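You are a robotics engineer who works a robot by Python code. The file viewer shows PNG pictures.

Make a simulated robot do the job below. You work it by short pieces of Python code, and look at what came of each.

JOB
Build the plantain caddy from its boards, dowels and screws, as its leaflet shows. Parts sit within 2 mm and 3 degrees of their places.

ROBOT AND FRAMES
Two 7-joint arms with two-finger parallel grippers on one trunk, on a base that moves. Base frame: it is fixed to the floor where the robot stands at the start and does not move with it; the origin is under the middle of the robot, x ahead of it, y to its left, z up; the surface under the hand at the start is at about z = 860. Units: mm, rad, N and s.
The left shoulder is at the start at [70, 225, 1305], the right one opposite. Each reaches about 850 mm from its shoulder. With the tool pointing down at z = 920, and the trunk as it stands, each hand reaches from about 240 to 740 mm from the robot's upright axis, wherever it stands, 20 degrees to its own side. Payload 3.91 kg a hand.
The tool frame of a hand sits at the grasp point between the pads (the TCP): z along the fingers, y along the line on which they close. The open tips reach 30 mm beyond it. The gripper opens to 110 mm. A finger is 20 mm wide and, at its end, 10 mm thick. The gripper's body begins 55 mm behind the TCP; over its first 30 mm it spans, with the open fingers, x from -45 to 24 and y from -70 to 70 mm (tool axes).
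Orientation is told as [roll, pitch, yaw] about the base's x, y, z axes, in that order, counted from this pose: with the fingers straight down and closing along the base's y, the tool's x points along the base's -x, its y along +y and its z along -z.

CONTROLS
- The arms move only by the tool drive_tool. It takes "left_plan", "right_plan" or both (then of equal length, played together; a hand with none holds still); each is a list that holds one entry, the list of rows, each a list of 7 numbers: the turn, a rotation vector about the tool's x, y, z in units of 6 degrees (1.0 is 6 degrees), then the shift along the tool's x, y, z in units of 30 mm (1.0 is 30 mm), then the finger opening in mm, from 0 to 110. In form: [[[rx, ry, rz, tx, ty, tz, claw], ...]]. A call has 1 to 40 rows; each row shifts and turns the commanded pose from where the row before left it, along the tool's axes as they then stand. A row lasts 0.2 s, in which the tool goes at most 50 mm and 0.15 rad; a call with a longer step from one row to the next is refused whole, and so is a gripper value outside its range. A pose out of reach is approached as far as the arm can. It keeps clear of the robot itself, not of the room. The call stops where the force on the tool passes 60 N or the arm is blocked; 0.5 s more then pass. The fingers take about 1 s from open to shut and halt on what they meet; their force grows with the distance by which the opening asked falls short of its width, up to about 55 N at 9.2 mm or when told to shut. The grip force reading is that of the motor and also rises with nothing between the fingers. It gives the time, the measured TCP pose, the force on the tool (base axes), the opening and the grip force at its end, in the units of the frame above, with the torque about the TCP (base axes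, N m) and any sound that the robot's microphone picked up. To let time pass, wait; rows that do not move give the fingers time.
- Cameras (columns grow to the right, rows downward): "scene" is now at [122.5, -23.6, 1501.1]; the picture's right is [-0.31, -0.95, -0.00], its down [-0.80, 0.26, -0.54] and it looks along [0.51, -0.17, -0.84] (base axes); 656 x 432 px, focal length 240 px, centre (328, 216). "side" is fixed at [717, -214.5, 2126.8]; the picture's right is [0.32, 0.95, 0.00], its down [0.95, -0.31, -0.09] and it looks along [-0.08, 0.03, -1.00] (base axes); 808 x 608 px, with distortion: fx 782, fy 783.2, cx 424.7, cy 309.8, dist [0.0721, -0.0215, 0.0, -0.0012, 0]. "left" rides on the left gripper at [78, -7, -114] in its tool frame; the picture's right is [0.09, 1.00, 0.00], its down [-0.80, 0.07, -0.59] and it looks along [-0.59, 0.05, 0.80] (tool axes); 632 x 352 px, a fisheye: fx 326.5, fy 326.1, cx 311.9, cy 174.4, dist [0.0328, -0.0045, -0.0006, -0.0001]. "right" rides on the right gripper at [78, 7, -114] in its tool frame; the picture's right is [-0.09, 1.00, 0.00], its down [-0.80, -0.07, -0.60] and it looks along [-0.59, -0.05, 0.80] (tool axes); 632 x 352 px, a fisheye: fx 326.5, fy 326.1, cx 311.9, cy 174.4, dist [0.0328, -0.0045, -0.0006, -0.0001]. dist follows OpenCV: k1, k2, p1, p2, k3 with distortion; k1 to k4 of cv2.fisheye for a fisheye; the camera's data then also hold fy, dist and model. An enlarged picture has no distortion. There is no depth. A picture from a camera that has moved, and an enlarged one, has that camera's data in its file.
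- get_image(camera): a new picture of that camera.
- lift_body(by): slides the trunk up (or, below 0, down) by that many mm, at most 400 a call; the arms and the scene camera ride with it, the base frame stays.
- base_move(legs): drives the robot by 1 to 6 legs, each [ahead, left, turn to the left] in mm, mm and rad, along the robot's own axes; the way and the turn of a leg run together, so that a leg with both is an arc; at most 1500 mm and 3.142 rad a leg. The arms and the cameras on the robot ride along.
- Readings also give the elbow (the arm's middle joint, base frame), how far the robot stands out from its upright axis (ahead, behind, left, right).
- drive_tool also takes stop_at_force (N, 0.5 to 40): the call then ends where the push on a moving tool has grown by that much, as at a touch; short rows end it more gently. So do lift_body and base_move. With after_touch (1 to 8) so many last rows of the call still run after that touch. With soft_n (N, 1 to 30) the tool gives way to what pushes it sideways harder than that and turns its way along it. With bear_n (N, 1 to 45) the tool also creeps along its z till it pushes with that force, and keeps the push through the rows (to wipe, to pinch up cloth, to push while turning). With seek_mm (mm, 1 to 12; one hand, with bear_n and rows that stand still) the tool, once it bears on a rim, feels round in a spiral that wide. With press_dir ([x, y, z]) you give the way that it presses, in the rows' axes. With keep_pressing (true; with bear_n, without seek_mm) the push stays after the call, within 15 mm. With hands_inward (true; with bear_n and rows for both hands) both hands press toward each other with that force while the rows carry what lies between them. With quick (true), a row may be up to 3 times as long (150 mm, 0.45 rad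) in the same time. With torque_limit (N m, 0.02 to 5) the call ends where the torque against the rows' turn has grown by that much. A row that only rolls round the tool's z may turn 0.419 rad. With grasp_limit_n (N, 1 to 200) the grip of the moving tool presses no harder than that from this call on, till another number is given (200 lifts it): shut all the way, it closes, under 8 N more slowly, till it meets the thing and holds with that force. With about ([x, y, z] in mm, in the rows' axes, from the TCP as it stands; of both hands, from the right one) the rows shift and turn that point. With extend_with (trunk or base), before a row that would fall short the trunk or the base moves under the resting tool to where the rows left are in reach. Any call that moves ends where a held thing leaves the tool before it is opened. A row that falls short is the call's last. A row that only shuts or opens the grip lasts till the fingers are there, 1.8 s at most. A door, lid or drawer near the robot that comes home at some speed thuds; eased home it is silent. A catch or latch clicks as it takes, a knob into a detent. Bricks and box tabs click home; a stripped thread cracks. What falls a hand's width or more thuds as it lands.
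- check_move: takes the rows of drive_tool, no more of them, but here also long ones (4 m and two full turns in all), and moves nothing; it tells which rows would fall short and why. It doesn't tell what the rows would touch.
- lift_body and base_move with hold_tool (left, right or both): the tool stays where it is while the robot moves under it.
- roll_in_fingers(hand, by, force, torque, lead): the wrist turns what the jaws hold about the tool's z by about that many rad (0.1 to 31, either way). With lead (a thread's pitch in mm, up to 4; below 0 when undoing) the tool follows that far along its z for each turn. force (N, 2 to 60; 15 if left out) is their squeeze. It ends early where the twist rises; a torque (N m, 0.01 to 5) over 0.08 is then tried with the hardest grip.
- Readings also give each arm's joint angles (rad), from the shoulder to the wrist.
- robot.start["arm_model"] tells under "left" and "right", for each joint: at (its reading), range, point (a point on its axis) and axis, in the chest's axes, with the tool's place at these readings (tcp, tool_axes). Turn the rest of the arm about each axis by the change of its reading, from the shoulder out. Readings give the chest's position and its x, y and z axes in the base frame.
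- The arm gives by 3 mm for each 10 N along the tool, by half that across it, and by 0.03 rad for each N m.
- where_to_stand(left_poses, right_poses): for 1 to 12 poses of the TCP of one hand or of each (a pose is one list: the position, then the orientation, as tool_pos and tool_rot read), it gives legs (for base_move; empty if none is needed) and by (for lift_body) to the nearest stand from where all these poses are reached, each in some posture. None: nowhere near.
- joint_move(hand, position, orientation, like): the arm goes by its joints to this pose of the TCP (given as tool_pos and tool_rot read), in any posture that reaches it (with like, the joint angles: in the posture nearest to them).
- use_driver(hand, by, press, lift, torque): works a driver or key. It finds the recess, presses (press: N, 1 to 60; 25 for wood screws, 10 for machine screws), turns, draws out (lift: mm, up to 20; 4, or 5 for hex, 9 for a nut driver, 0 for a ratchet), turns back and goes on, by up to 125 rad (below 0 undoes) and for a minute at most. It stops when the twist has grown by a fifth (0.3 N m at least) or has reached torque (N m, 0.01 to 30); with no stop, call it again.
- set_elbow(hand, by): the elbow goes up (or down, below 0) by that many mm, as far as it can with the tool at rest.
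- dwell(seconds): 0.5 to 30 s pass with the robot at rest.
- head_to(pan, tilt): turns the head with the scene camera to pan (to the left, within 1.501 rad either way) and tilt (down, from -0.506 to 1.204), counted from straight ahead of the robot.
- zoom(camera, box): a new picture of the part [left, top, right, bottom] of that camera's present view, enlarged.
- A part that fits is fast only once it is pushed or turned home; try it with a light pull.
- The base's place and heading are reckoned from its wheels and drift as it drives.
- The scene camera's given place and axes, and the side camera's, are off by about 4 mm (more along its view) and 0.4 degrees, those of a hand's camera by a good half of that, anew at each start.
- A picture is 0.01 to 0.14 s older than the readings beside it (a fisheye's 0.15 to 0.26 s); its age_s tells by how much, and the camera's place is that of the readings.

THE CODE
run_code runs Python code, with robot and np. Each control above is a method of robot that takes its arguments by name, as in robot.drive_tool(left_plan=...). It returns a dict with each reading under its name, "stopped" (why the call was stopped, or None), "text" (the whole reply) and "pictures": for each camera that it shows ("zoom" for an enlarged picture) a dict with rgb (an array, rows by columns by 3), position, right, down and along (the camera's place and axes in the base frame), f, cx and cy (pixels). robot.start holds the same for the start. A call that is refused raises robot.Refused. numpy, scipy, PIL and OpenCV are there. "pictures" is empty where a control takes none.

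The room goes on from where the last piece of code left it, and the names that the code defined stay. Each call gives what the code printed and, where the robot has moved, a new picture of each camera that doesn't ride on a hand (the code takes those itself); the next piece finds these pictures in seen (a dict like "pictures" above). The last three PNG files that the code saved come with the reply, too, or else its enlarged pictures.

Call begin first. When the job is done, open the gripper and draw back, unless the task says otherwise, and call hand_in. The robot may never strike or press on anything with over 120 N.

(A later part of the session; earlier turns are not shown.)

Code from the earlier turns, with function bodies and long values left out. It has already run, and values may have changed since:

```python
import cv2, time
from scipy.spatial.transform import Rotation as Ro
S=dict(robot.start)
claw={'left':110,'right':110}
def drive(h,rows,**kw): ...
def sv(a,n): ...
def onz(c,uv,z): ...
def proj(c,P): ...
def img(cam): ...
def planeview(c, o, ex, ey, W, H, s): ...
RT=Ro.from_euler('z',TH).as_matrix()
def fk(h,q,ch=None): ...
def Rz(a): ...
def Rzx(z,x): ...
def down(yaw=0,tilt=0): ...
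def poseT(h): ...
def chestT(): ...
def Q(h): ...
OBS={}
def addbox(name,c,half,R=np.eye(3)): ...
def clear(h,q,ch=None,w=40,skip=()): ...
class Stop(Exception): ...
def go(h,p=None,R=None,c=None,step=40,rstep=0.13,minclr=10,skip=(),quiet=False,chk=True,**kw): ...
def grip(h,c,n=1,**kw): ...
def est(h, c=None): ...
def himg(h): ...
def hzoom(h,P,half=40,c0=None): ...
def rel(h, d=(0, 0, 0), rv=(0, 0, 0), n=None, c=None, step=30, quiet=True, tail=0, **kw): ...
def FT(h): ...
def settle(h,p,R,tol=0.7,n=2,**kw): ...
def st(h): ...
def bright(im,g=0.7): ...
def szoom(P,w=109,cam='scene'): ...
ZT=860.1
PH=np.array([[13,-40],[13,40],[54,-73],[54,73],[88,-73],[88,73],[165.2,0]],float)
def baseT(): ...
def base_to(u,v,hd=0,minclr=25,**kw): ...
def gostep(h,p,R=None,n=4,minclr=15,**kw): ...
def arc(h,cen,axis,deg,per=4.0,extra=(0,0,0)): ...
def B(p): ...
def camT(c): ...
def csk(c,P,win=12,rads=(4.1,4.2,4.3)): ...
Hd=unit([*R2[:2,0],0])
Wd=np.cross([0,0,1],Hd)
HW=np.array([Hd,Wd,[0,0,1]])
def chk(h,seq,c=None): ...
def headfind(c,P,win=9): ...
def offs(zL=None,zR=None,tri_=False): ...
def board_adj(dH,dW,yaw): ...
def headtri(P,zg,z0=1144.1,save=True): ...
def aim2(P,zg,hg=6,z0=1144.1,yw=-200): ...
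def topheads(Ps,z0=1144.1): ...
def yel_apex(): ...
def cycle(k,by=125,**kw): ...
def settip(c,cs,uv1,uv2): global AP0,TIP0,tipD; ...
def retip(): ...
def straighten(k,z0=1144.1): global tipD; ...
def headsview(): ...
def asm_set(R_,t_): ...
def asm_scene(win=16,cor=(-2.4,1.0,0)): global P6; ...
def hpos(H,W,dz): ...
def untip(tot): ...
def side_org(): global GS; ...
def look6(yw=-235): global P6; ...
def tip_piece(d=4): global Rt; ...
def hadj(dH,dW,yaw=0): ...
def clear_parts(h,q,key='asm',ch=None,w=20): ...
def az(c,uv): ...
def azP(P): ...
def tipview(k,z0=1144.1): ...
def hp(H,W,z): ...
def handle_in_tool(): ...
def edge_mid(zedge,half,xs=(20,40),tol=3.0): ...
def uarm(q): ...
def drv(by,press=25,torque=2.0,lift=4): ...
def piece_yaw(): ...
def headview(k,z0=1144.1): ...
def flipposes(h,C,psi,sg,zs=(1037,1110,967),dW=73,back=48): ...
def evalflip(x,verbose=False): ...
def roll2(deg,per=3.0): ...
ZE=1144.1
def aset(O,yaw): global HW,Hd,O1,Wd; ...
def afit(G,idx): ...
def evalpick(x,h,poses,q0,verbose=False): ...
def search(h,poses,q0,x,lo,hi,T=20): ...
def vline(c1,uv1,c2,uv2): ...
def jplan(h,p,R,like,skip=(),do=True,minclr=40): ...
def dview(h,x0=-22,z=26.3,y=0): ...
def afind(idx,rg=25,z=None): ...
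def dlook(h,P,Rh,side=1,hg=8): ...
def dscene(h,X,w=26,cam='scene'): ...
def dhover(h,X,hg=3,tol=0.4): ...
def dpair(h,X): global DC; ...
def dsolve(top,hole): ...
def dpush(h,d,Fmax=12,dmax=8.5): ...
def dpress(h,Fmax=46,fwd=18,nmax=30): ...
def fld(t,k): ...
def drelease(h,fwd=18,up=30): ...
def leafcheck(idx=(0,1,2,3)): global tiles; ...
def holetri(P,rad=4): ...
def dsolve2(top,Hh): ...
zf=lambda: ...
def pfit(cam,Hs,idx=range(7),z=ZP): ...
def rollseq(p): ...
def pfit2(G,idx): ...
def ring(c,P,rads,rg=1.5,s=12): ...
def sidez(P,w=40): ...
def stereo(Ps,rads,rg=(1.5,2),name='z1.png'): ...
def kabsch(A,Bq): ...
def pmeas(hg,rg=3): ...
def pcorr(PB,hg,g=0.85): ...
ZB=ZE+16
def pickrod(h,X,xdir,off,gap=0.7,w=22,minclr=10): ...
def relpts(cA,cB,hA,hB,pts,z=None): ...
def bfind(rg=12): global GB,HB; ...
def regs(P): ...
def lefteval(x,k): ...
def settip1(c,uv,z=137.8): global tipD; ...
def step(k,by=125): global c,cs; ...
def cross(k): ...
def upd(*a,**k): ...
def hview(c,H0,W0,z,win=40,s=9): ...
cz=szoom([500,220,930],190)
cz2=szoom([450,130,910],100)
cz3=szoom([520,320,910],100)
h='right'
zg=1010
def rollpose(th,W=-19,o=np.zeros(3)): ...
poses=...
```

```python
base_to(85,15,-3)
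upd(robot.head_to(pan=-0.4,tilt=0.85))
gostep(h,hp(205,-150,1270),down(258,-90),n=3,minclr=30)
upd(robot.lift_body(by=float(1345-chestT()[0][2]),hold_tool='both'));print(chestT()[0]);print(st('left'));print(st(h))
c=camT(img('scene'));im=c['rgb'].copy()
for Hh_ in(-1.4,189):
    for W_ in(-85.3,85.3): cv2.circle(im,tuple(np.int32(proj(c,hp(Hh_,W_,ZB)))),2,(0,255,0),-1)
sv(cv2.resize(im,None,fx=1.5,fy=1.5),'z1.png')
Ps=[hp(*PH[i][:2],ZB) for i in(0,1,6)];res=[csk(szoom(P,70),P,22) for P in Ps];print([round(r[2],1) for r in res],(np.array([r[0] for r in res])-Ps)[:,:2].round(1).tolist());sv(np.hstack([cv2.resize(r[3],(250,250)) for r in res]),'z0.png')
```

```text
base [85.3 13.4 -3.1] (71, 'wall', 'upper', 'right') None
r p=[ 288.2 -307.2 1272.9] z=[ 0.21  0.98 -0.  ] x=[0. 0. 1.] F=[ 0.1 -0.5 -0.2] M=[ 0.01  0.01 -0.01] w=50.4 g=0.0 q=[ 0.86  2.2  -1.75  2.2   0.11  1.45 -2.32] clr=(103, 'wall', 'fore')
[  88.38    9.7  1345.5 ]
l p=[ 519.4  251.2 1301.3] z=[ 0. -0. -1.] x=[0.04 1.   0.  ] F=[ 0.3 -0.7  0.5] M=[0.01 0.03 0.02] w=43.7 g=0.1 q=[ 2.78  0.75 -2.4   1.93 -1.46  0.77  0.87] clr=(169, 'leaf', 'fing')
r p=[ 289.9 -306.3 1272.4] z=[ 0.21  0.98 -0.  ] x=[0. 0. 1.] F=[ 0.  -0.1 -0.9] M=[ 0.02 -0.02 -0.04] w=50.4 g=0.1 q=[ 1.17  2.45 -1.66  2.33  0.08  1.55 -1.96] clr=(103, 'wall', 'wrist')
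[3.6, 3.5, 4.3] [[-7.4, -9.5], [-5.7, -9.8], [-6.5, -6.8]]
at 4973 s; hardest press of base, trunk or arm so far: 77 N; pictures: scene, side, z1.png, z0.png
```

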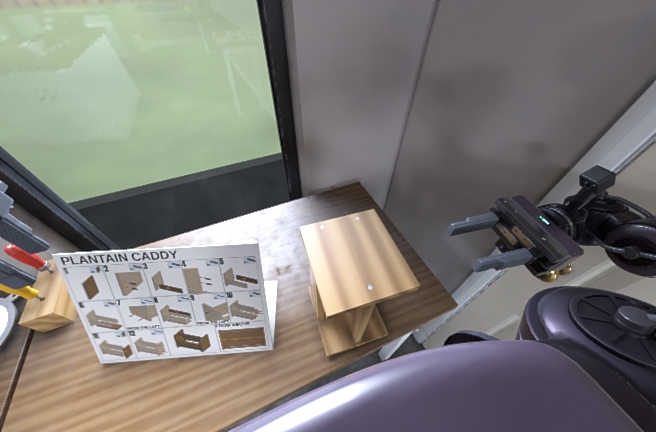

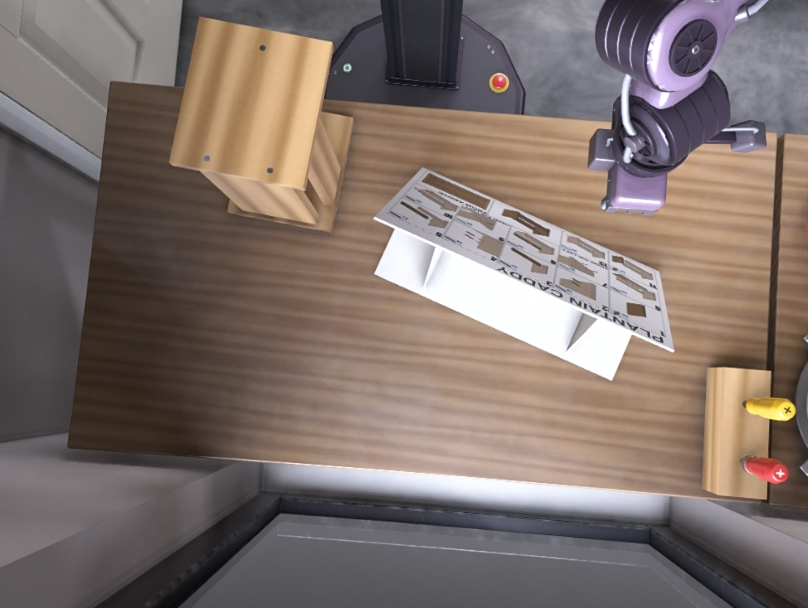

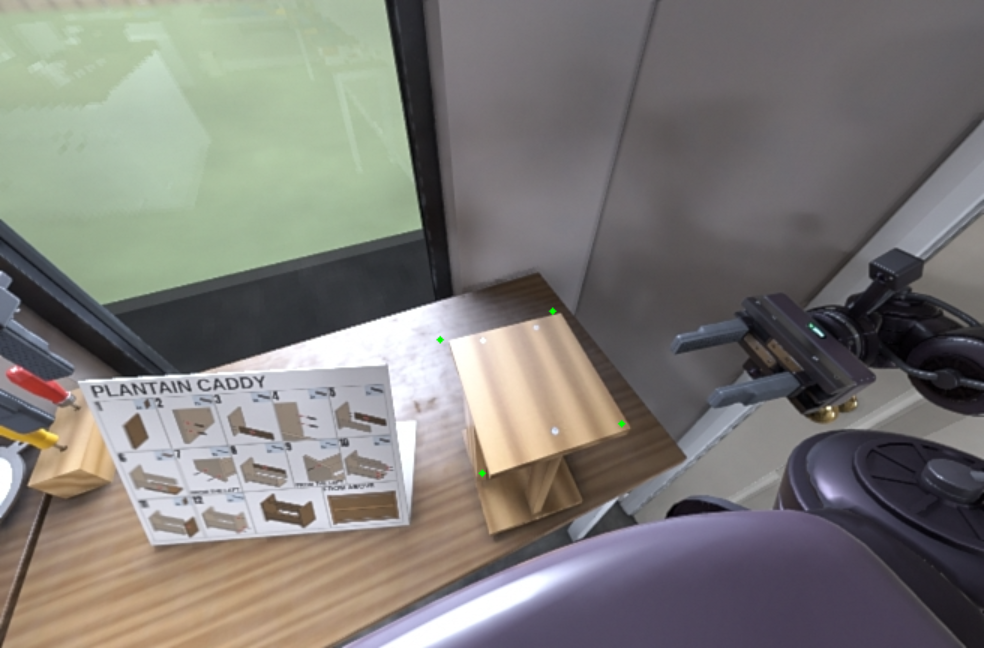

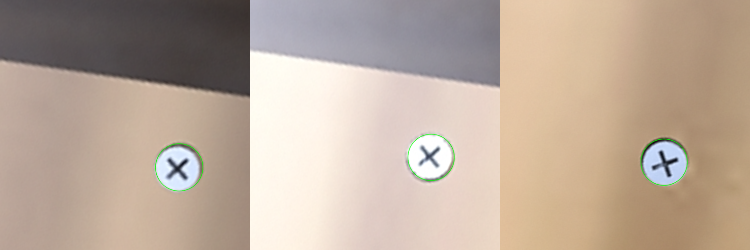

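```python
G=np.array([r[0] for r in res]);G[:,2]=ZE;afit(G,[0,1,6]);HB={i:hp(*PH[i][:2],ZB) for i in(0,1,6)}
RH=Rzx(Wd,[0,0,1]);off=-np.array([2.5,0.5,0])
gostep(h,hp(205,-140,1180),down(255,-90),n=2,minclr=15)
gostep(h,hp(200,-135,zg),down(258,-90),n=3,minclr=12)
go(h,hp(165,-105,zg)+off,RH,skip=('asm',),quiet=True)
go(h,hp(165,-55,zg)+off,RH,skip=('asm',),step=12,stop_at_force=4)
c=hzoom(h,hp(165,-8,zg),90)
im,m=planeview(c,hp(205,-8,zg+45)+off,-Hd,[0,0,-1],80,60,8);im=bright(im)
for Hh_ in (147,183): cv2.line(im,(int((205-Hh_)*8),0),(int((205-Hh_)*8),30),(0,255,0))
sv(im,'z1.png');sv(himg(h)['rgb'],'z0.png')
```

```text
O [ 504.09 -194.08 1144.1 ] yaw -8.27 resid(H,W) [[0.01, 0.08], [-0.24, -0.01], [0.23, -0.07]]
r p=[ 281.2 -302.7 1181. ] z=[0.27 0.96 0.  ] x=[-0. -0.  1.] F=[ 1.2 -1.1  0.1] M=[ 0.03 -0.02 -0.03] w=50.4 g=0.0 q=[ 0.87  2.25 -1.81  2.25  0.15  1.43 -2.32] clr=(32, 'asm', 'fing')
r p=[ 285.1 -299.4 1010. ] z=[ 0.2   0.98 -0.  ] x=[0. 0. 1.] F=[-0.   0.9  0.9] M=[ 0.   -0.03  0.05] w=50.4 g=0.0 q=[ 0.85  1.65 -2.15  1.81  0.46  1.33 -2.43] clr=(19, 'asm', 'fing')
r p=[ 329.5 -226.2 1011.4] z=[ 0.14  0.99 -0.  ] x=[-0.  0.  1.] F=[-0.1 -0.   0.1] M=[ 0.01 -0.01  0.01] w=50.4 g=0.1 q=[ 0.87  1.54 -2.03  1.91  0.24  1.15 -2.52] clr=(-53, 'asm', 'fing')
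at 4982 s; hardest press of base, trunk or arm so far: 77 N; pictures: scene, side, z1.png, z0.png
```

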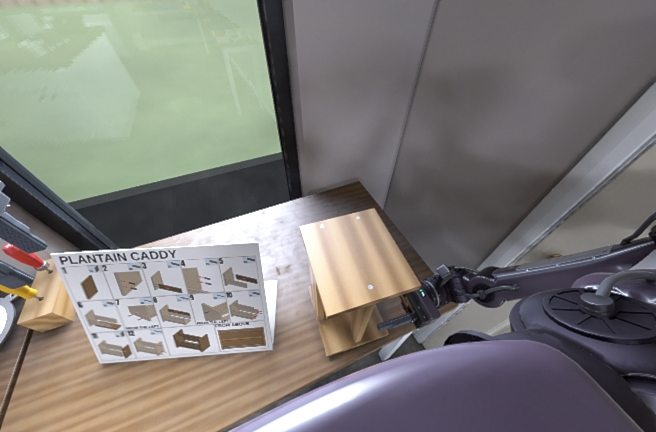

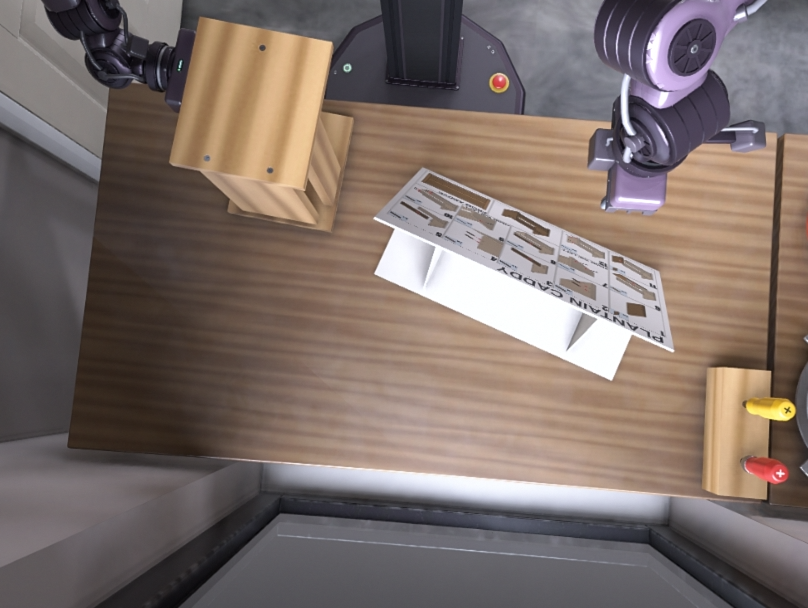

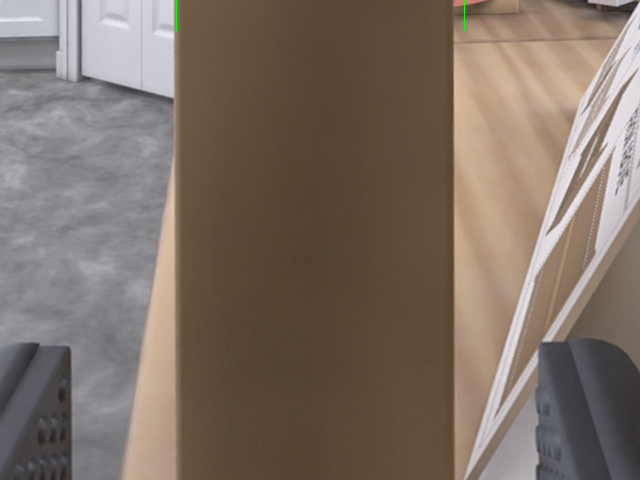

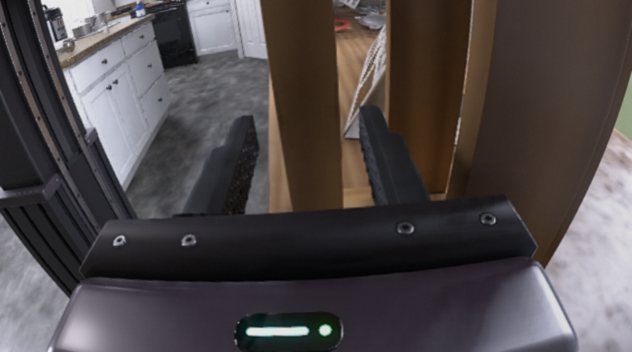

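```python
off=off+Hd*0.7
settle(h,hp(165,-52,zg)+off,RH)
r=go(h,hp(165,-13,zg)+off,RH,skip=('asm',),step=8,stop_at_force=4)
assert not r['stopped']
pe,Re=settle(h,hp(165,-13,zg)+off,RH);print((pe-hp(165,-13,zg)-off)@HW.T)
grip(h,0,3,grasp_limit_n=6);print(S['right_gripper_width'],S['right_grasp_force'],FT(h))
grip(h,0,4,grasp_limit_n=200);print(S['right_gripper_width'],S['right_grasp_force'],FT(h),np.array(S['right_moment'])@RT)
pe,Re=est(h);EG=pe-Hd*166.6;EG[2]=ZT;print(EG,hp(-1.4,-13,ZT)+off)
rows=arc(h,EG,Wd,90,per=3);print(len(rows),robot.check_move(right_plan=[rows])['text'][:300])
PG0,RG0=pe.copy(),Re.copy()
sv(himg(h)['rgb'],'z0.png')
```

```text
r p=[ 334.6 -182.8 1009.6] z=[0.14 0.99 0.  ] x=[-0.  0.  1.] F=[0.5 0.1 0.2] M=[0.01 0.01 0.03] w=50.4 g=0.1 q=[ 0.85  1.48 -2.02  1.97  0.24  1.03 -2.53] clr=(-52, 'asm', 'fing')
[0.68 2.02 0.43]
36.3 4.6 [0.53 0.01 0.12]
35.5 52.8 [ 2.85 -0.2  -0.19] [ 0.02 -0.01 -0.04]
[ 500.52 -205.78  860.1 ] [ 500.41 -207.55  860.1 ]
30 every row is in reach
at 4992 s; hardest press of base, trunk or arm so far: 77 N; pictures: scene, side, z0.png
```

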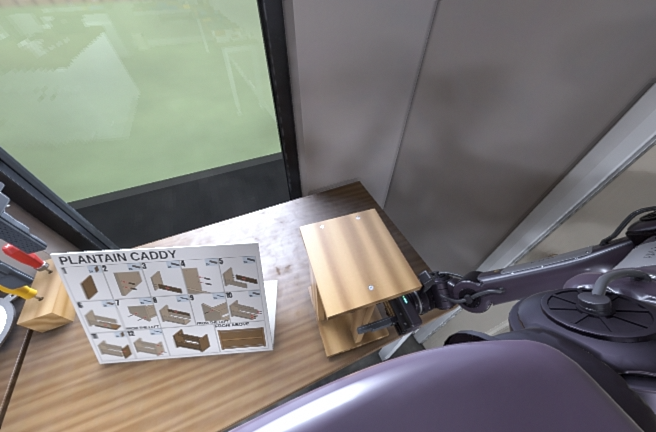

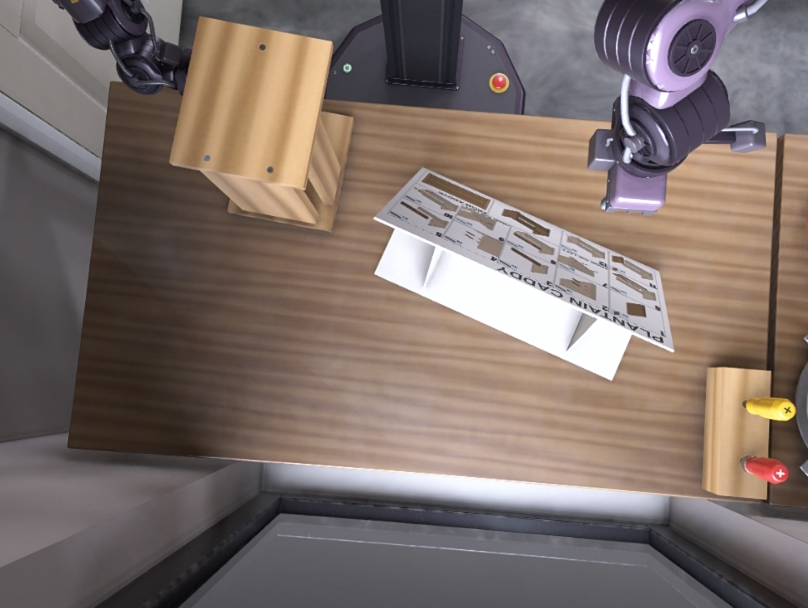

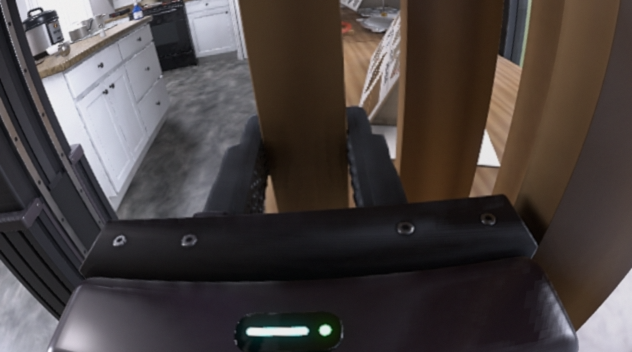

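```python
TH=0
def tip(deg,per=1.5):
    global TH,EG
    rows=arc(h,EG,Wd,deg,per=per)+[[0,0,0,0,0,0,0.]]*3
    r=drive(h,rows);TH+=deg;F=FT(h);M=np.array(S['right_moment'])@RT
    print(TH,poseT(h)[0].round(1),'F(H,W,z)',(F@HW.T).round(1),'M',(M@HW.T).round(2),S['right_gripper_width'],clear(h,Q(h),skip=('asm',)))
    if r['stopped'] or np.linalg.norm(F)>28: raise Stop('tip '+str(r['stopped']))
    if F[2]>0 and 5<TH<86:
        dz=min(2,(F[2]+5)*0.12);rel(h,[0,0,dz],n=1,tail=2);EG=EG+[0,0,dz];print('   up',round(dz,1),FT(h))
    if F[2]<-13.5 and TH<86:
        dz=-0.8;rel(h,[0,0,dz],n=1,tail=2);EG=EG+[0,0,dz];print('   down',FT(h))
for d in (3,3,6,6,6,6): tip(d)
sv(himg(h)['rgb'],'z0.png')
```

```text
3 [ 345.  -183.7 1017.6] F(H,W,z) [ 1.3  0.7 -4.7] M [ 0.   -0.09  0.09] 35.5 (67, 'wall', 'upper')
6 [ 351.9 -184.6 1025.6] F(H,W,z) [ 1.1  0.4 -3.7] M [ 0.18 -0.1   0.26] 35.5 (66, 'wall', 'upper')
12 [ 372.  -188.1 1041.1] F(H,W,z) [ 0.8 -0.6 -2.5] M [ 0.11 -0.07  0.01] 35.5 (66, 'wall', 'upper')
18 [ 390.4 -190.3 1054. ] F(H,W,z) [ 0.8  1.1 -1.4] M [ 0.14 -0.09  0.26] 35.5 (66, 'wall', 'upper')
24 [ 411.1 -193.7 1064.7] F(H,W,z) [-1.2  0.6 -3.7] M [ 0.3  -0.05  0.35] 35.5 (66, 'wall', 'upper')
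30 [ 432.  -196.3 1071.5] F(H,W,z) [-1.3 -0.  -1.2] M [0.27 0.02 0.31] 35.5 (66, 'wall', 'upper')
at 5001 s; hardest press of base, trunk or arm so far: 77 N; pictures: scene, side, z0.png
```

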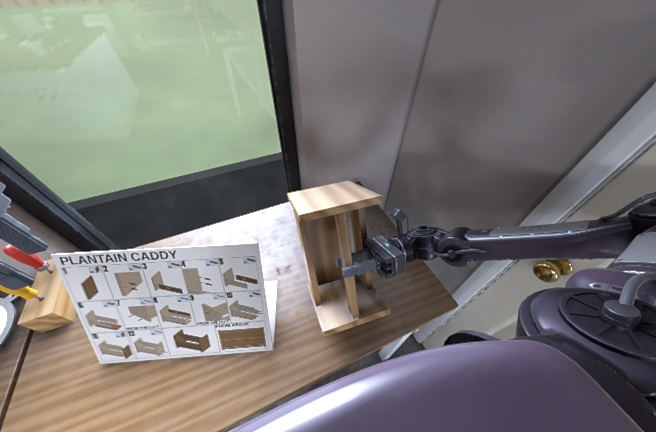

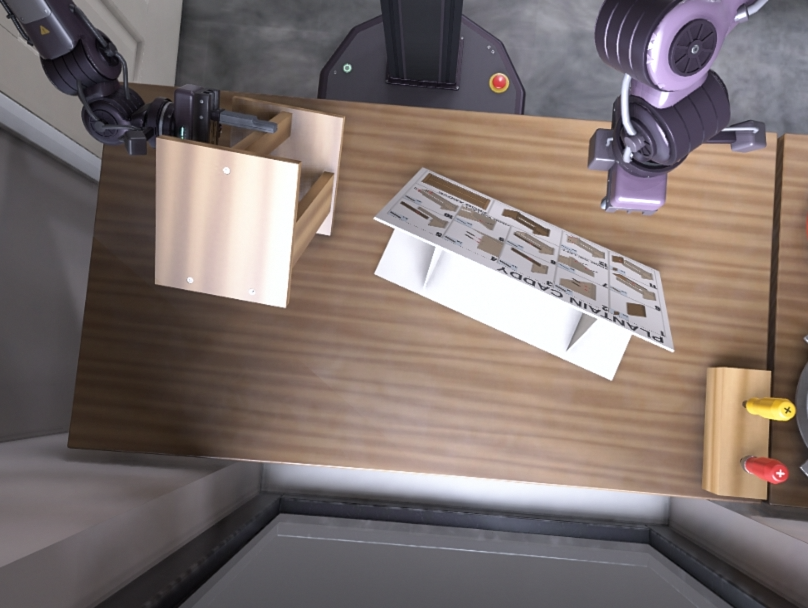

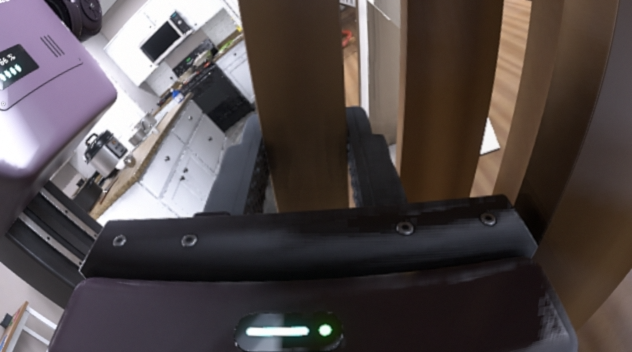

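```python
print(TH); rel(h,tail=2); print(st(h))
assert TH==30
for d in (6,6,6,6,6,6): tip(d)
sv(himg(h)['rgb'],'z0.png')
```

```text
30
r p=[ 432.  -196.3 1071.6] z=[ 0.14  0.99 -0.  ] x=[ 0.49 -0.07  0.87] F=[ 1.   0.2 -0.6] M=[ 0.18  0.04 -0.39] w=35.5 g=52.6 q=[ 1.06  1.47 -1.9   1.94  0.2   1.04 -1.72] clr=(-85, 'asm', 'fing')
36 [ 456.  -200.5 1077.5] F(H,W,z) [-2.1  0.9 -2.6] M [ 0.13  0.15 -0.08] 35.5 (68, 'wall', 'upper')
42 [ 476.9 -203.3 1081.9] F(H,W,z) [-2.8  0.1 -1.2] M [0.18 0.15 0.14] 35.5 (70, 'wall', 'upper')
48 [ 501.  -205.6 1081.6] F(H,W,z) [-3.7  0.7 -1.2] M [-0.01  0.15 -0.07] 35.5 (73, 'wall', 'upper')
54 [ 523.8 -209.5 1081. ] F(H,W,z) [-4.4  0.4 -1.3] M [0.33 0.25 0.21] 35.5 (78, 'wall', 'upper')
60 [ 546.9 -212.  1078.6] F(H,W,z) [-3.   0.9 -5.4] M [0.32 0.63 0.21] 35.5 (85, 'wall', 'upper')
66 [ 569.7 -215.8 1070. ] F(H,W,z) [-2.8 -0.2 -7. ] M [0.22 0.65 0.11] 35.5 (92, 'wall', 'upper')
at 5010 s; hardest press of base, trunk or arm so far: 77 N; pictures: scene, side, z0.png
```

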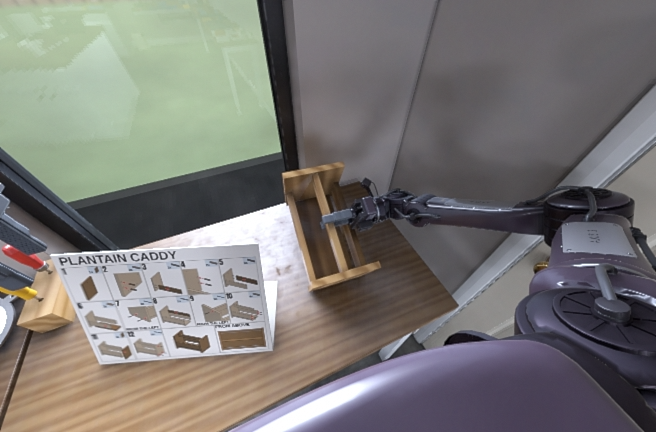

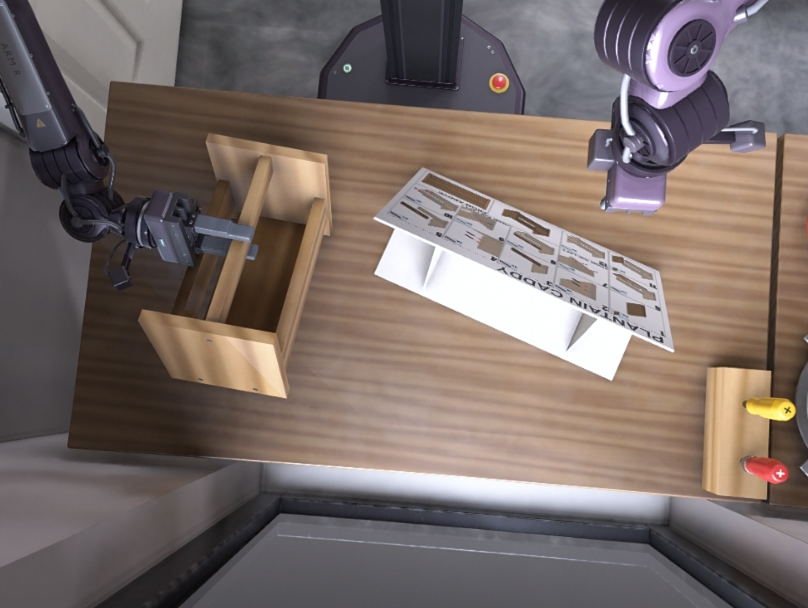

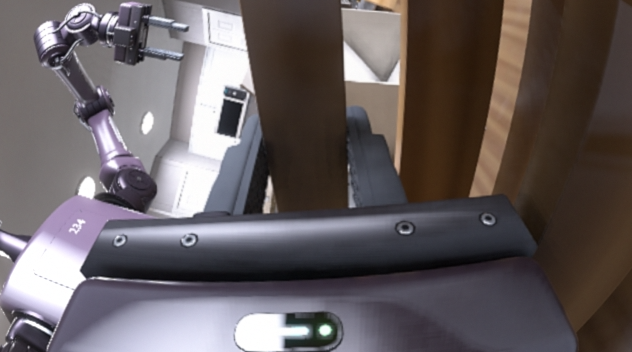

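```python
for d in (6,6,4,2): tip(d)
for i in range(12):
    tip(1,per=0.5)
    if FT(h)[2]>-4 and TH>=87: break
print(st(h))
sv(himg(h)['rgb'],'z0.png')
```

```text
72 [ 590.9 -220.2 1064.4] F(H,W,z) [  0.1   0.1 -16.4] M [ 0.22  0.44 -0.04] 35.5 (100, 'wall', 'upper')
   down [ -0.2  -0.1 -16.4]
78 [ 610.6 -221.3 1054.5] F(H,W,z) [ -0.2   0.2 -16.2] M [ 0.22  0.29 -0.03] 35.5 (111, 'wall', 'upper')
   down [  0.42   0.25 -16.22]
82 [ 625.1 -223.1 1047.1] F(H,W,z) [  0.    0.1 -16.4] M [0.22 0.22 0.03] 35.5 (111, 'table', 'body')
   down [  0.13  -0.3  -16.65]
84 [ 630.9 -224.  1039.5] F(H,W,z) [ -0.2  -0.2 -15.6] M [0.26 0.27 0.02] 35.5 (105, 'table', 'body')
   down [  0.57   0.73 -14.21]
85 [ 635.1 -224.2 1037.3] F(H,W,z) [  0.7  -0.1 -15.2] M [ 0.27  0.35 -0.01] 35.5 (102, 'table', 'body')
   down [ -0.2    0.06 -14.64]
86 [ 637.1 -225.1 1033.4] F(H,W,z) [ -0.3   0.  -13.7] M [0.44 0.47 0.01] 35.5 (99, 'table', 'body')
87 [ 642.2 -225.5 1031.7] F(H,W,z) [  0.2  -0.1 -14.4] M [0.4  0.33 0.03] 35.5 (97, 'table', 'body')
88 [ 644.7 -226.2 1030.5] F(H,W,z) [ -0.2   0.2 -13.3] M [0.42 0.5  0.03] 35.5 (95, 'table', 'body')
89 [ 646.6 -225.1 1027.7] F(H,W,z) [ -0.6  -0.2 -13.2] M [ 0.01  0.41 -0.06] 35.5 (92, 'table', 'body')
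90 [ 648.9 -226.3 1025.8] F(H,W,z) [  1.6  -0.3 -10.2] M [0.6  0.15 0.14] 35.5 (90, 'table', 'body')
91 [ 651.4 -225.9 1026. ] F(H,W,z) [ 4.5 -0.1 -2. ] M [ 0.33 -0.13  0.37] 35.5 (90, 'table', 'body')
r p=[ 651.4 -225.9 1026. ] z=[0.14 0.99 0.01] x=[ 0.99 -0.14  0.  ] F=[-4.5  0.5 -2. ] M=[-0.35 -0.08  0.37] w=35.5 g=52.2 q=[ 0.95  0.81 -1.5   0.95  0.02  1.36 -0.56] clr=(84, 'asm', 'upper')
at 5028 s; hardest press of base, trunk or arm so far: 77 N; pictures: scene, side, z0.png
```

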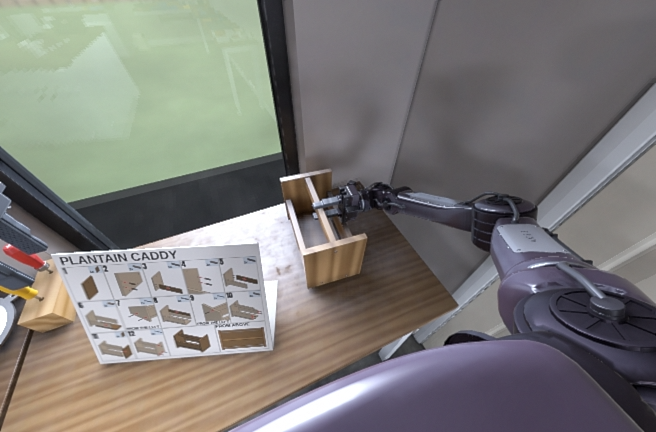

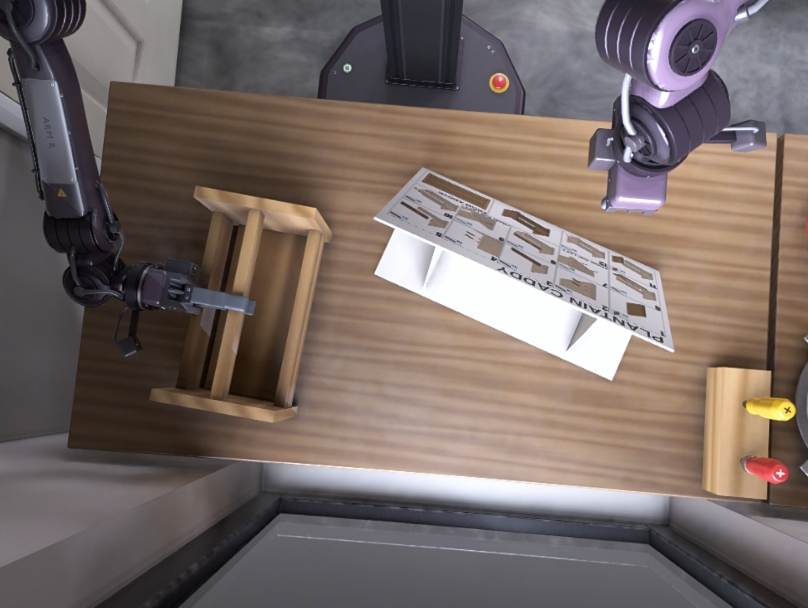

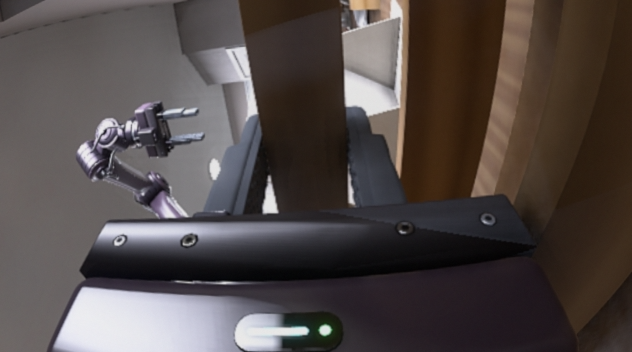

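```python
rel(h,Hd*0.5,n=1,tail=3);print(FT(h))
grip(h,52,n=3);print(st(h))
pe,Re=est(h)
print(chk(h,[(pe-Wd*45+[0,0,1],Re),(pe-Wd*55+[0,0,120],Re),(pe-Wd*55+[-60,0,220],Re)]))
r=rel(h,-Wd*45+[0,0,1],n=8,stop_at_force=4);print(r['stopped'],st(h))
assert not r['stopped']
r=rel(h,-Wd*8+[0,0,60],n=6,stop_at_force=4);print(r['stopped'])
assert not r['stopped']
Cc=EG-Hd*150+Wd*13;Cc[2]=ZT+95
addbox('asm',Cc,[151,86,96],np.array([Hd,-Wd,[0,0,1]]).T)
rel(h,[-20,0,90],n=4,tail=1);print(st(h))
sv(szoom(Cc,150)['rgb'],'z1.png');sv(szoom(Cc,330,'side')['rgb'],'z2.png')
```

```text
[-3.5  -0.29 -2.34]
r p=[ 652.8 -228.3 1025. ] z=[0.14 0.99 0.01] x=[ 0.99 -0.14 -0.01] F=[-0.5 -0.1 -1.6] M=[ 0.01  0.   -0.02] w=52.3 g=0.1 q=[ 0.95  0.81 -1.5   0.94  0.01  1.36 -0.55] clr=(84, 'asm', 'upper')
(8, 'every row is in reach')
None r p=[ 646.3 -272.7 1024. ] z=[0.14 0.99 0.  ] x=[ 0.99 -0.14 -0.01] F=[-0.7  0.1 -0.4] M=[-0.03  0.01 -0.02] w=52.3 g=0.0 q=[ 0.95  0.82 -1.5   0.84  0.01  1.48 -0.55] clr=(87, 'asm', 'upper')
None
r p=[ 625.1 -280.  1173.4] z=[0.14 0.99 0.  ] x=[ 0.99 -0.14 -0.02] F=[-0.8 -0.8  0.1] M=[-0.03  0.02 -0.01] w=52.3 g=0.0 q=[ 1.13  1.17 -1.43  1.35 -0.1   1.31 -0.4 ] clr=(71, 'asm', 'body')
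at 5038 s; hardest press of base, trunk or arm so far: 77 N; pictures: scene, side, z1.png, z2.png
```

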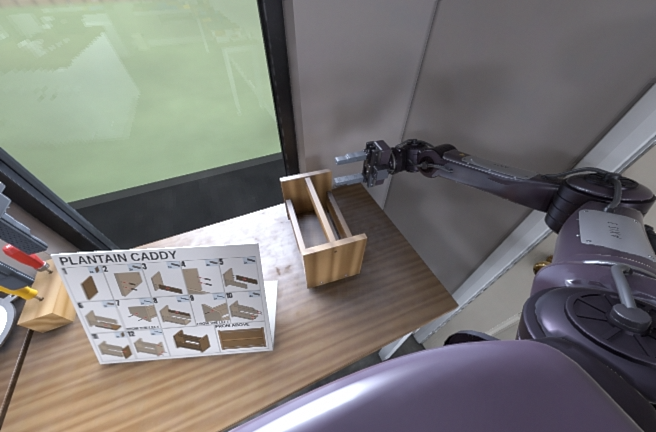

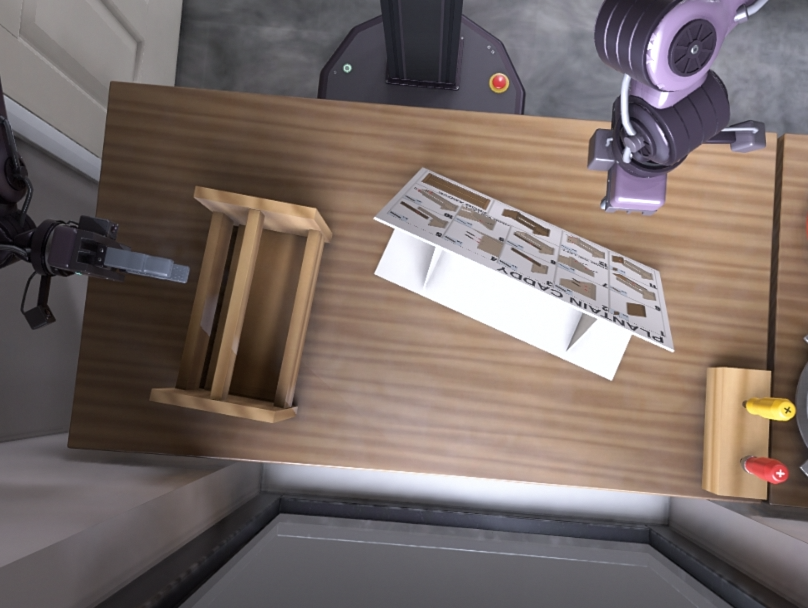

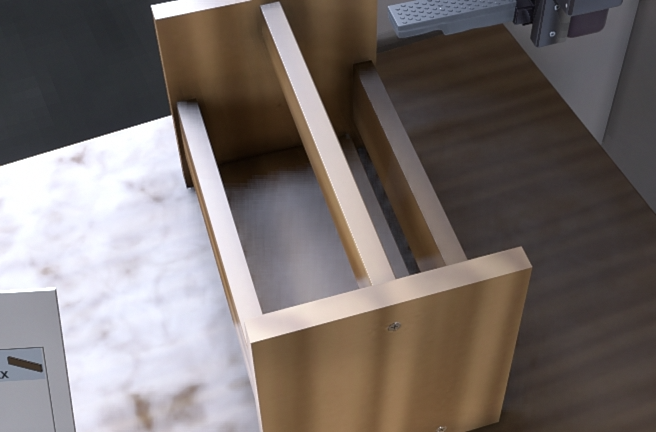

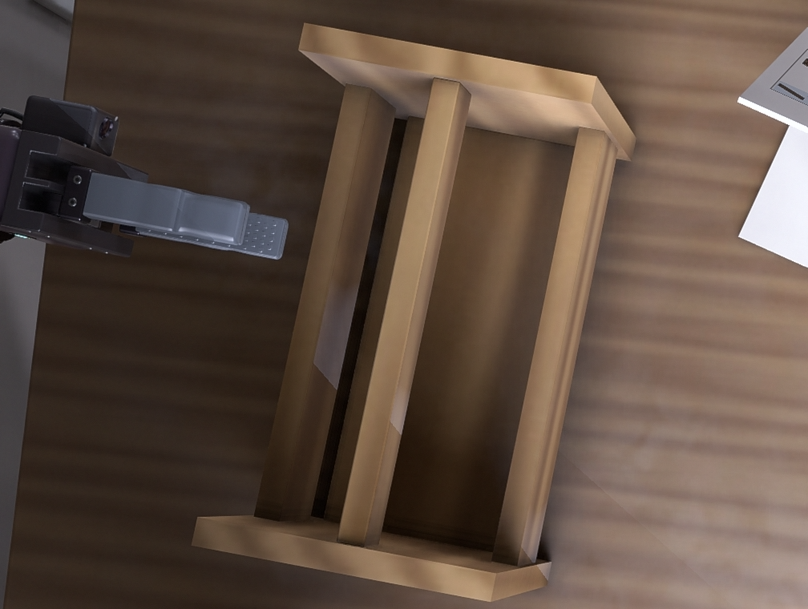

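```python
cS=szoom(Cc,330,'side')
Cn=np.array([onz(cS,p,ZT+190.4) for p in [(304,23),(598,76),(492,601),(192,545)]])
d=lambda a,b:round(float(np.linalg.norm(Cn[a]-Cn[b])),1)
print('widths',d(0,1),d(3,2),'lengths',d(0,3),d(1,2),'diagonals',d(0,2),d(1,3))
gostep(h,[500,-300,1270],down(262,-90),n=4,minclr=25)
tiles=[]
for L in (16,284):
    for W_,z in ((-73,104),(0,184),(73,104)):
        P=EG-Hd*L+Wd*(13+W_);P[2]=ZT+z
        cc=szoom(P,70,'side' if L==16 else 'scene') if L==16 else szoom(P,50)
        tiles.append(cv2.resize(bright(cc['rgb']),(330,240),interpolation=cv2.INTER_AREA))
sv(np.vstack([np.hstack(tiles[:3]),np.hstack(tiles[3:])]),'z1.png')
P=EG+Wd*13;P[2]=ZT+90;sv(bright(szoom(P,110)['rgb']),'z2.png')
```

```text
widths 170.4 170.0 lengths 300.2 300.5 diagonals 344.8 345.6
r p=[ 500.7 -300.5 1270. ] z=[ 0.14  0.99 -0.  ] x=[-0.  0.  1.] F=[ 0.5 -0.7  0.4] M=[ 0.01  0.   -0.04] w=52.3 g=0.0 q=[ 1.26  1.67 -1.5   1.86  0.09  1.29 -1.72] clr=(66, 'wall', 'upper')
at 5043 s; hardest press of base, trunk or arm so far: 77 N; pictures: scene, side, z1.png, z2.png
```

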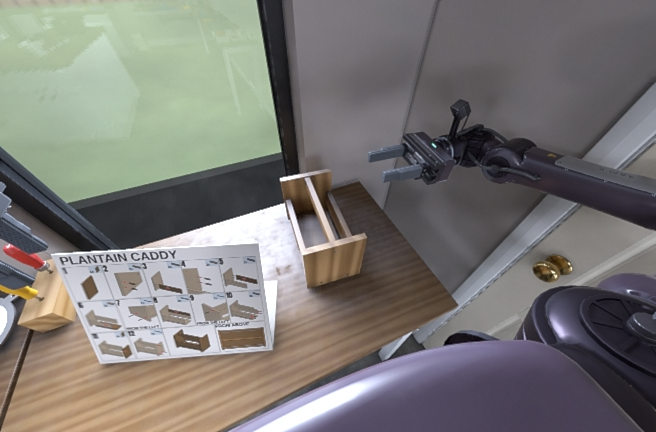

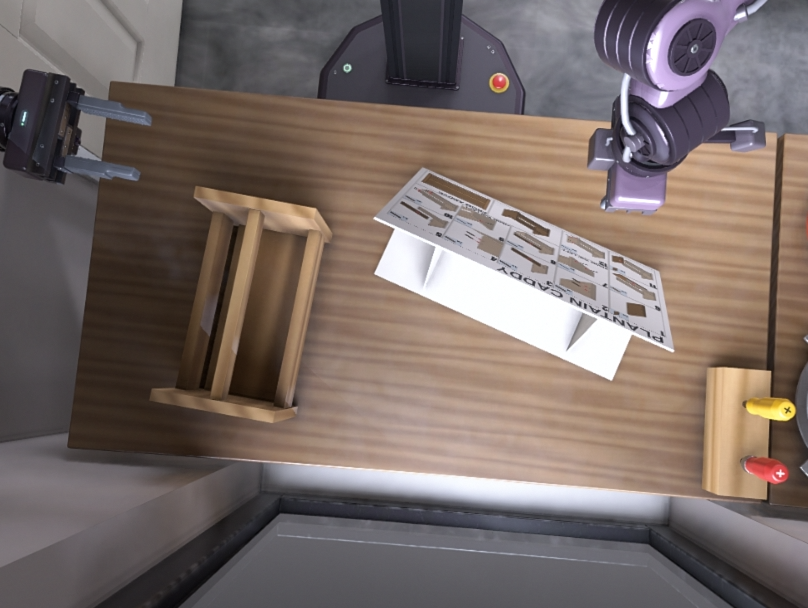

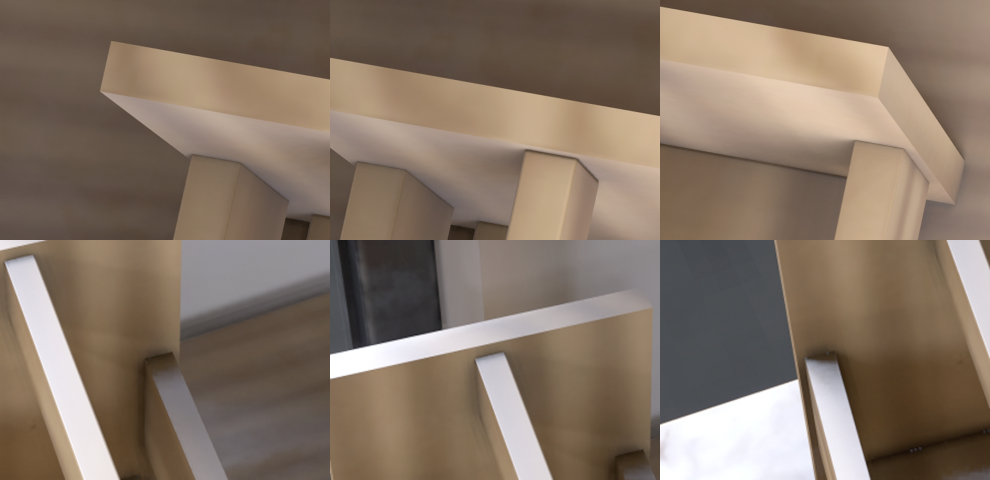

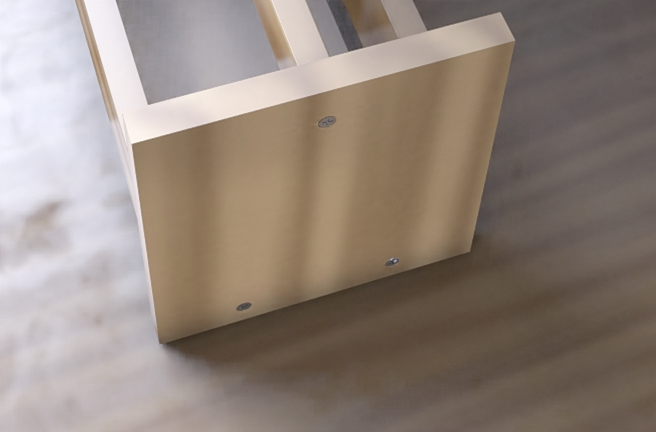

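```python
base_to(-20,60,-3)
upd(robot.dwell(seconds=2))
print(st('left'));print(st('right'))
print([x for x in S['text'].split('\n') if 'hardest' in x])
sv(img('side')['rgb'],'z0.png')
```

```text
Traceback (most recent call last):
  File "code434", line 1, in <module>
    base_to(-20,60,-3)
    ~~~~~~~^^^^^^^^^^^
  File "code56", line 11, in base_to
    if worst[0]<minclr: raise Stop(f'base clearance {worst}')
                        ^^^^^^^^^^^^^^^^^^^^^^^^^^^^^^^^^^^^^
Stop: base clearance (19, 'wall', 'wrist', 'right')
at 5043 s; hardest press of base, trunk or arm so far: 77 N; pictures: none, as the robot has not moved
```

```python
print(baseT(),chestT()[0],chestT()[1].round(3))
print(st('right'));print(st('left'))
print(clear_parts('right',Q('right'),'wall'),OBS['wall'][0],OBS['wall'][1])
u0,v0,h0=baseT();cp,cR=chestT()
for s in (0,0.5,1):
    Rr=Rz((-3-h0)*s);ch=(np.array([u0+(-20-u0)*s,v0+(60-v0)*s,0])+Rr@(cp-[u0,v0,0]),Rr@cR)
    print(s,ch[0].round(),clear('right',Q('right'),ch,claw['right']),fk('right',Q('right'),ch)[0].round())
sv(img('scene')['rgb'],'z0.png')
```

```text
(np.float64(85.17278239285424), np.float64(13.535021645262844), np.float64(-5240.7303605026145)) [  89.73   11.6  1344.1 ] [[ 1.    0.05  0.  ]
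 [-0.05  1.   -0.  ]
 [-0.    0.    1.  ]]
r p=[ 500.7 -300.5 1270. ] z=[ 0.14  0.99 -0.  ] x=[-0.  0.  1.] F=[ 0.5 -0.7  0.4] M=[ 0.01  0.   -0.04] w=52.3 g=0.0 q=[ 1.26  1.67 -1.5   1.86  0.09  1.29 -1.72] clr=(66, 'wall', 'upper')
l p=[ 518.7  251.  1301.6] z=[ 0. -0. -1.] x=[0.04 1.   0.  ] F=[ 1.4 -0.4 -0.2] M=[-0.02 -0.05 -0.01] w=43.7 g=0.0 q=[ 2.79  0.75 -2.4   1.93 -1.46  0.78  0.87] clr=(169, 'leaf', 'fing')
{'upper': 65, 'fore': 77, 'wrist': 100, 'wrist2': 115, 'body': 231, 'cam': 205, 'blk': 254, 'fing': 302} [ 300. -750. 1000.] [1500.  100. 1500.]
0 [  90.   12. 1344.] (66, 'wall', 'upper') [ 495. -296. 1272.]
0.5 [  34.   42. 1344.] (154, 'leaf', 'upper') [ 275.  489. 1272.]
1 [ -25.   60. 1344.] (588, 'table', 'upper') [-504.  230. 1272.]
at 5043 s; hardest press of base, trunk or arm so far: 77 N; pictures: z0.png
```

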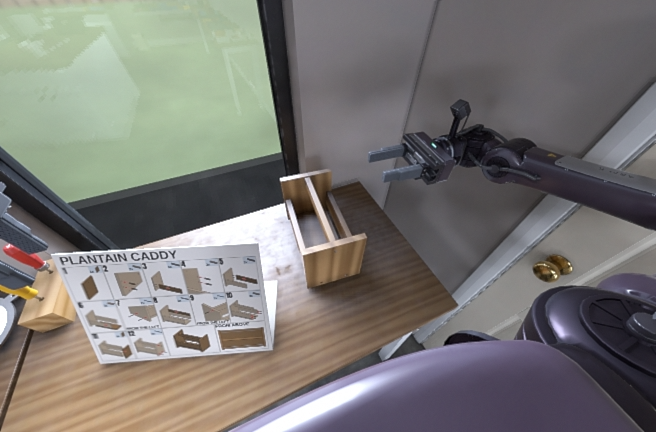

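```python
TH=float(np.arctan2(RT[1,0],RT[0,0]));print(TH,baseT())
assert abs(baseT()[2]+3.1)<0.6
base_to(-20,60,baseT()[2])
upd(robot.dwell(seconds=2))
print(st('left'));print(st('right'))
print([x for x in S['text'].split('\n') if 'hardest' in x])
sv(szoom(Cc,330,'side')['rgb'],'z0.png')
```

```text
-0.41334318904277767 (np.float64(85.17278239285424), np.float64(13.535021645262844), np.float64(-3.131604589493234))
base [-21.   58.8  -3.2] (66, 'wall', 'upper', 'right') None
l p=[ 412.3  296.7 1300.3] z=[ 0. -0. -1.] x=[ 0.05  1.   -0.  ] F=[ 0.2  0.1 -0. ] M=[-0.    0.01 -0.01] w=43.7 g=0.1 q=[ 2.79  0.75 -2.4   1.93 -1.46  0.78  0.87] clr=(246, 'leaf', 'fing')
r p=[ 392.4 -254.1 1270.1] z=[ 0.14  0.99 -0.  ] x=[-0.  0.  1.] F=[-0.1 -0.1 -0.2] M=[ 0.02 -0.01  0.01] w=52.3 g=0.0 q=[ 1.26  1.68 -1.5   1.86  0.09  1.29 -1.72] clr=(112, 'wall', 'upper')
['hardest press of base, trunk or arm so far: 77 N', 'stops so far: 5, the hardest at 98 N']
at 5047 s; hardest press of base, trunk or arm so far: 77 N; pictures: scene, side, z0.png
```

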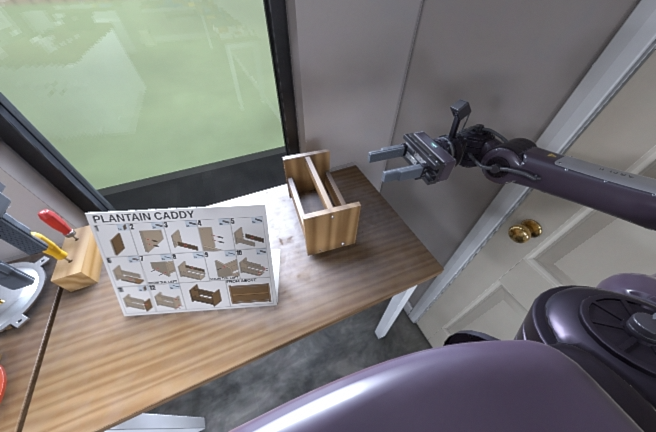

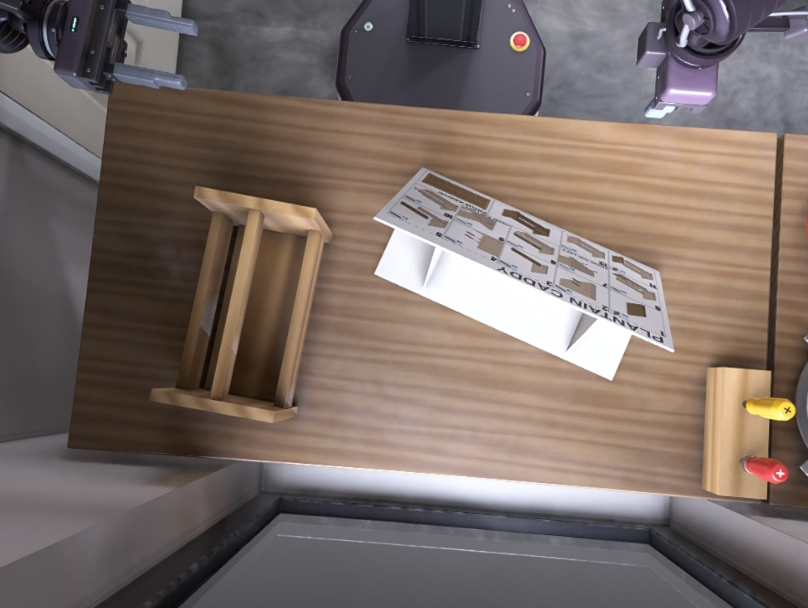

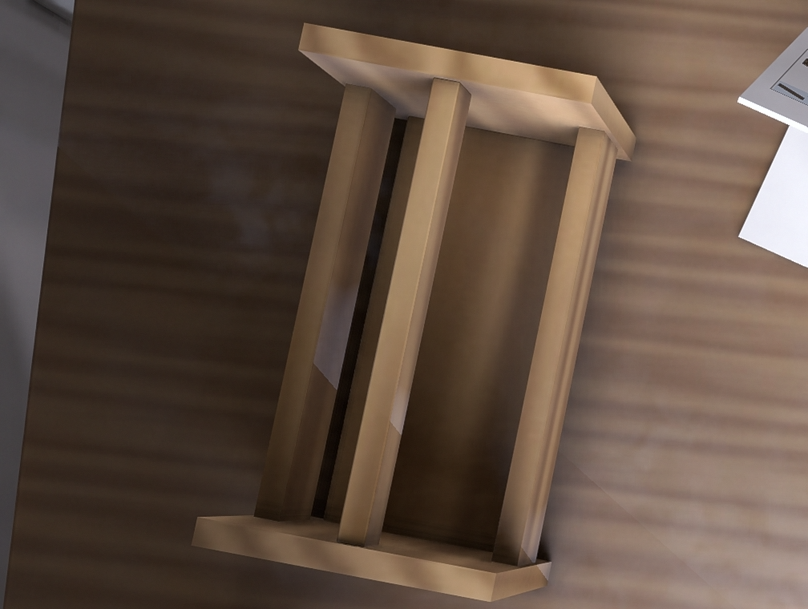

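Request:
hand_in()

```text
Handed in.
```

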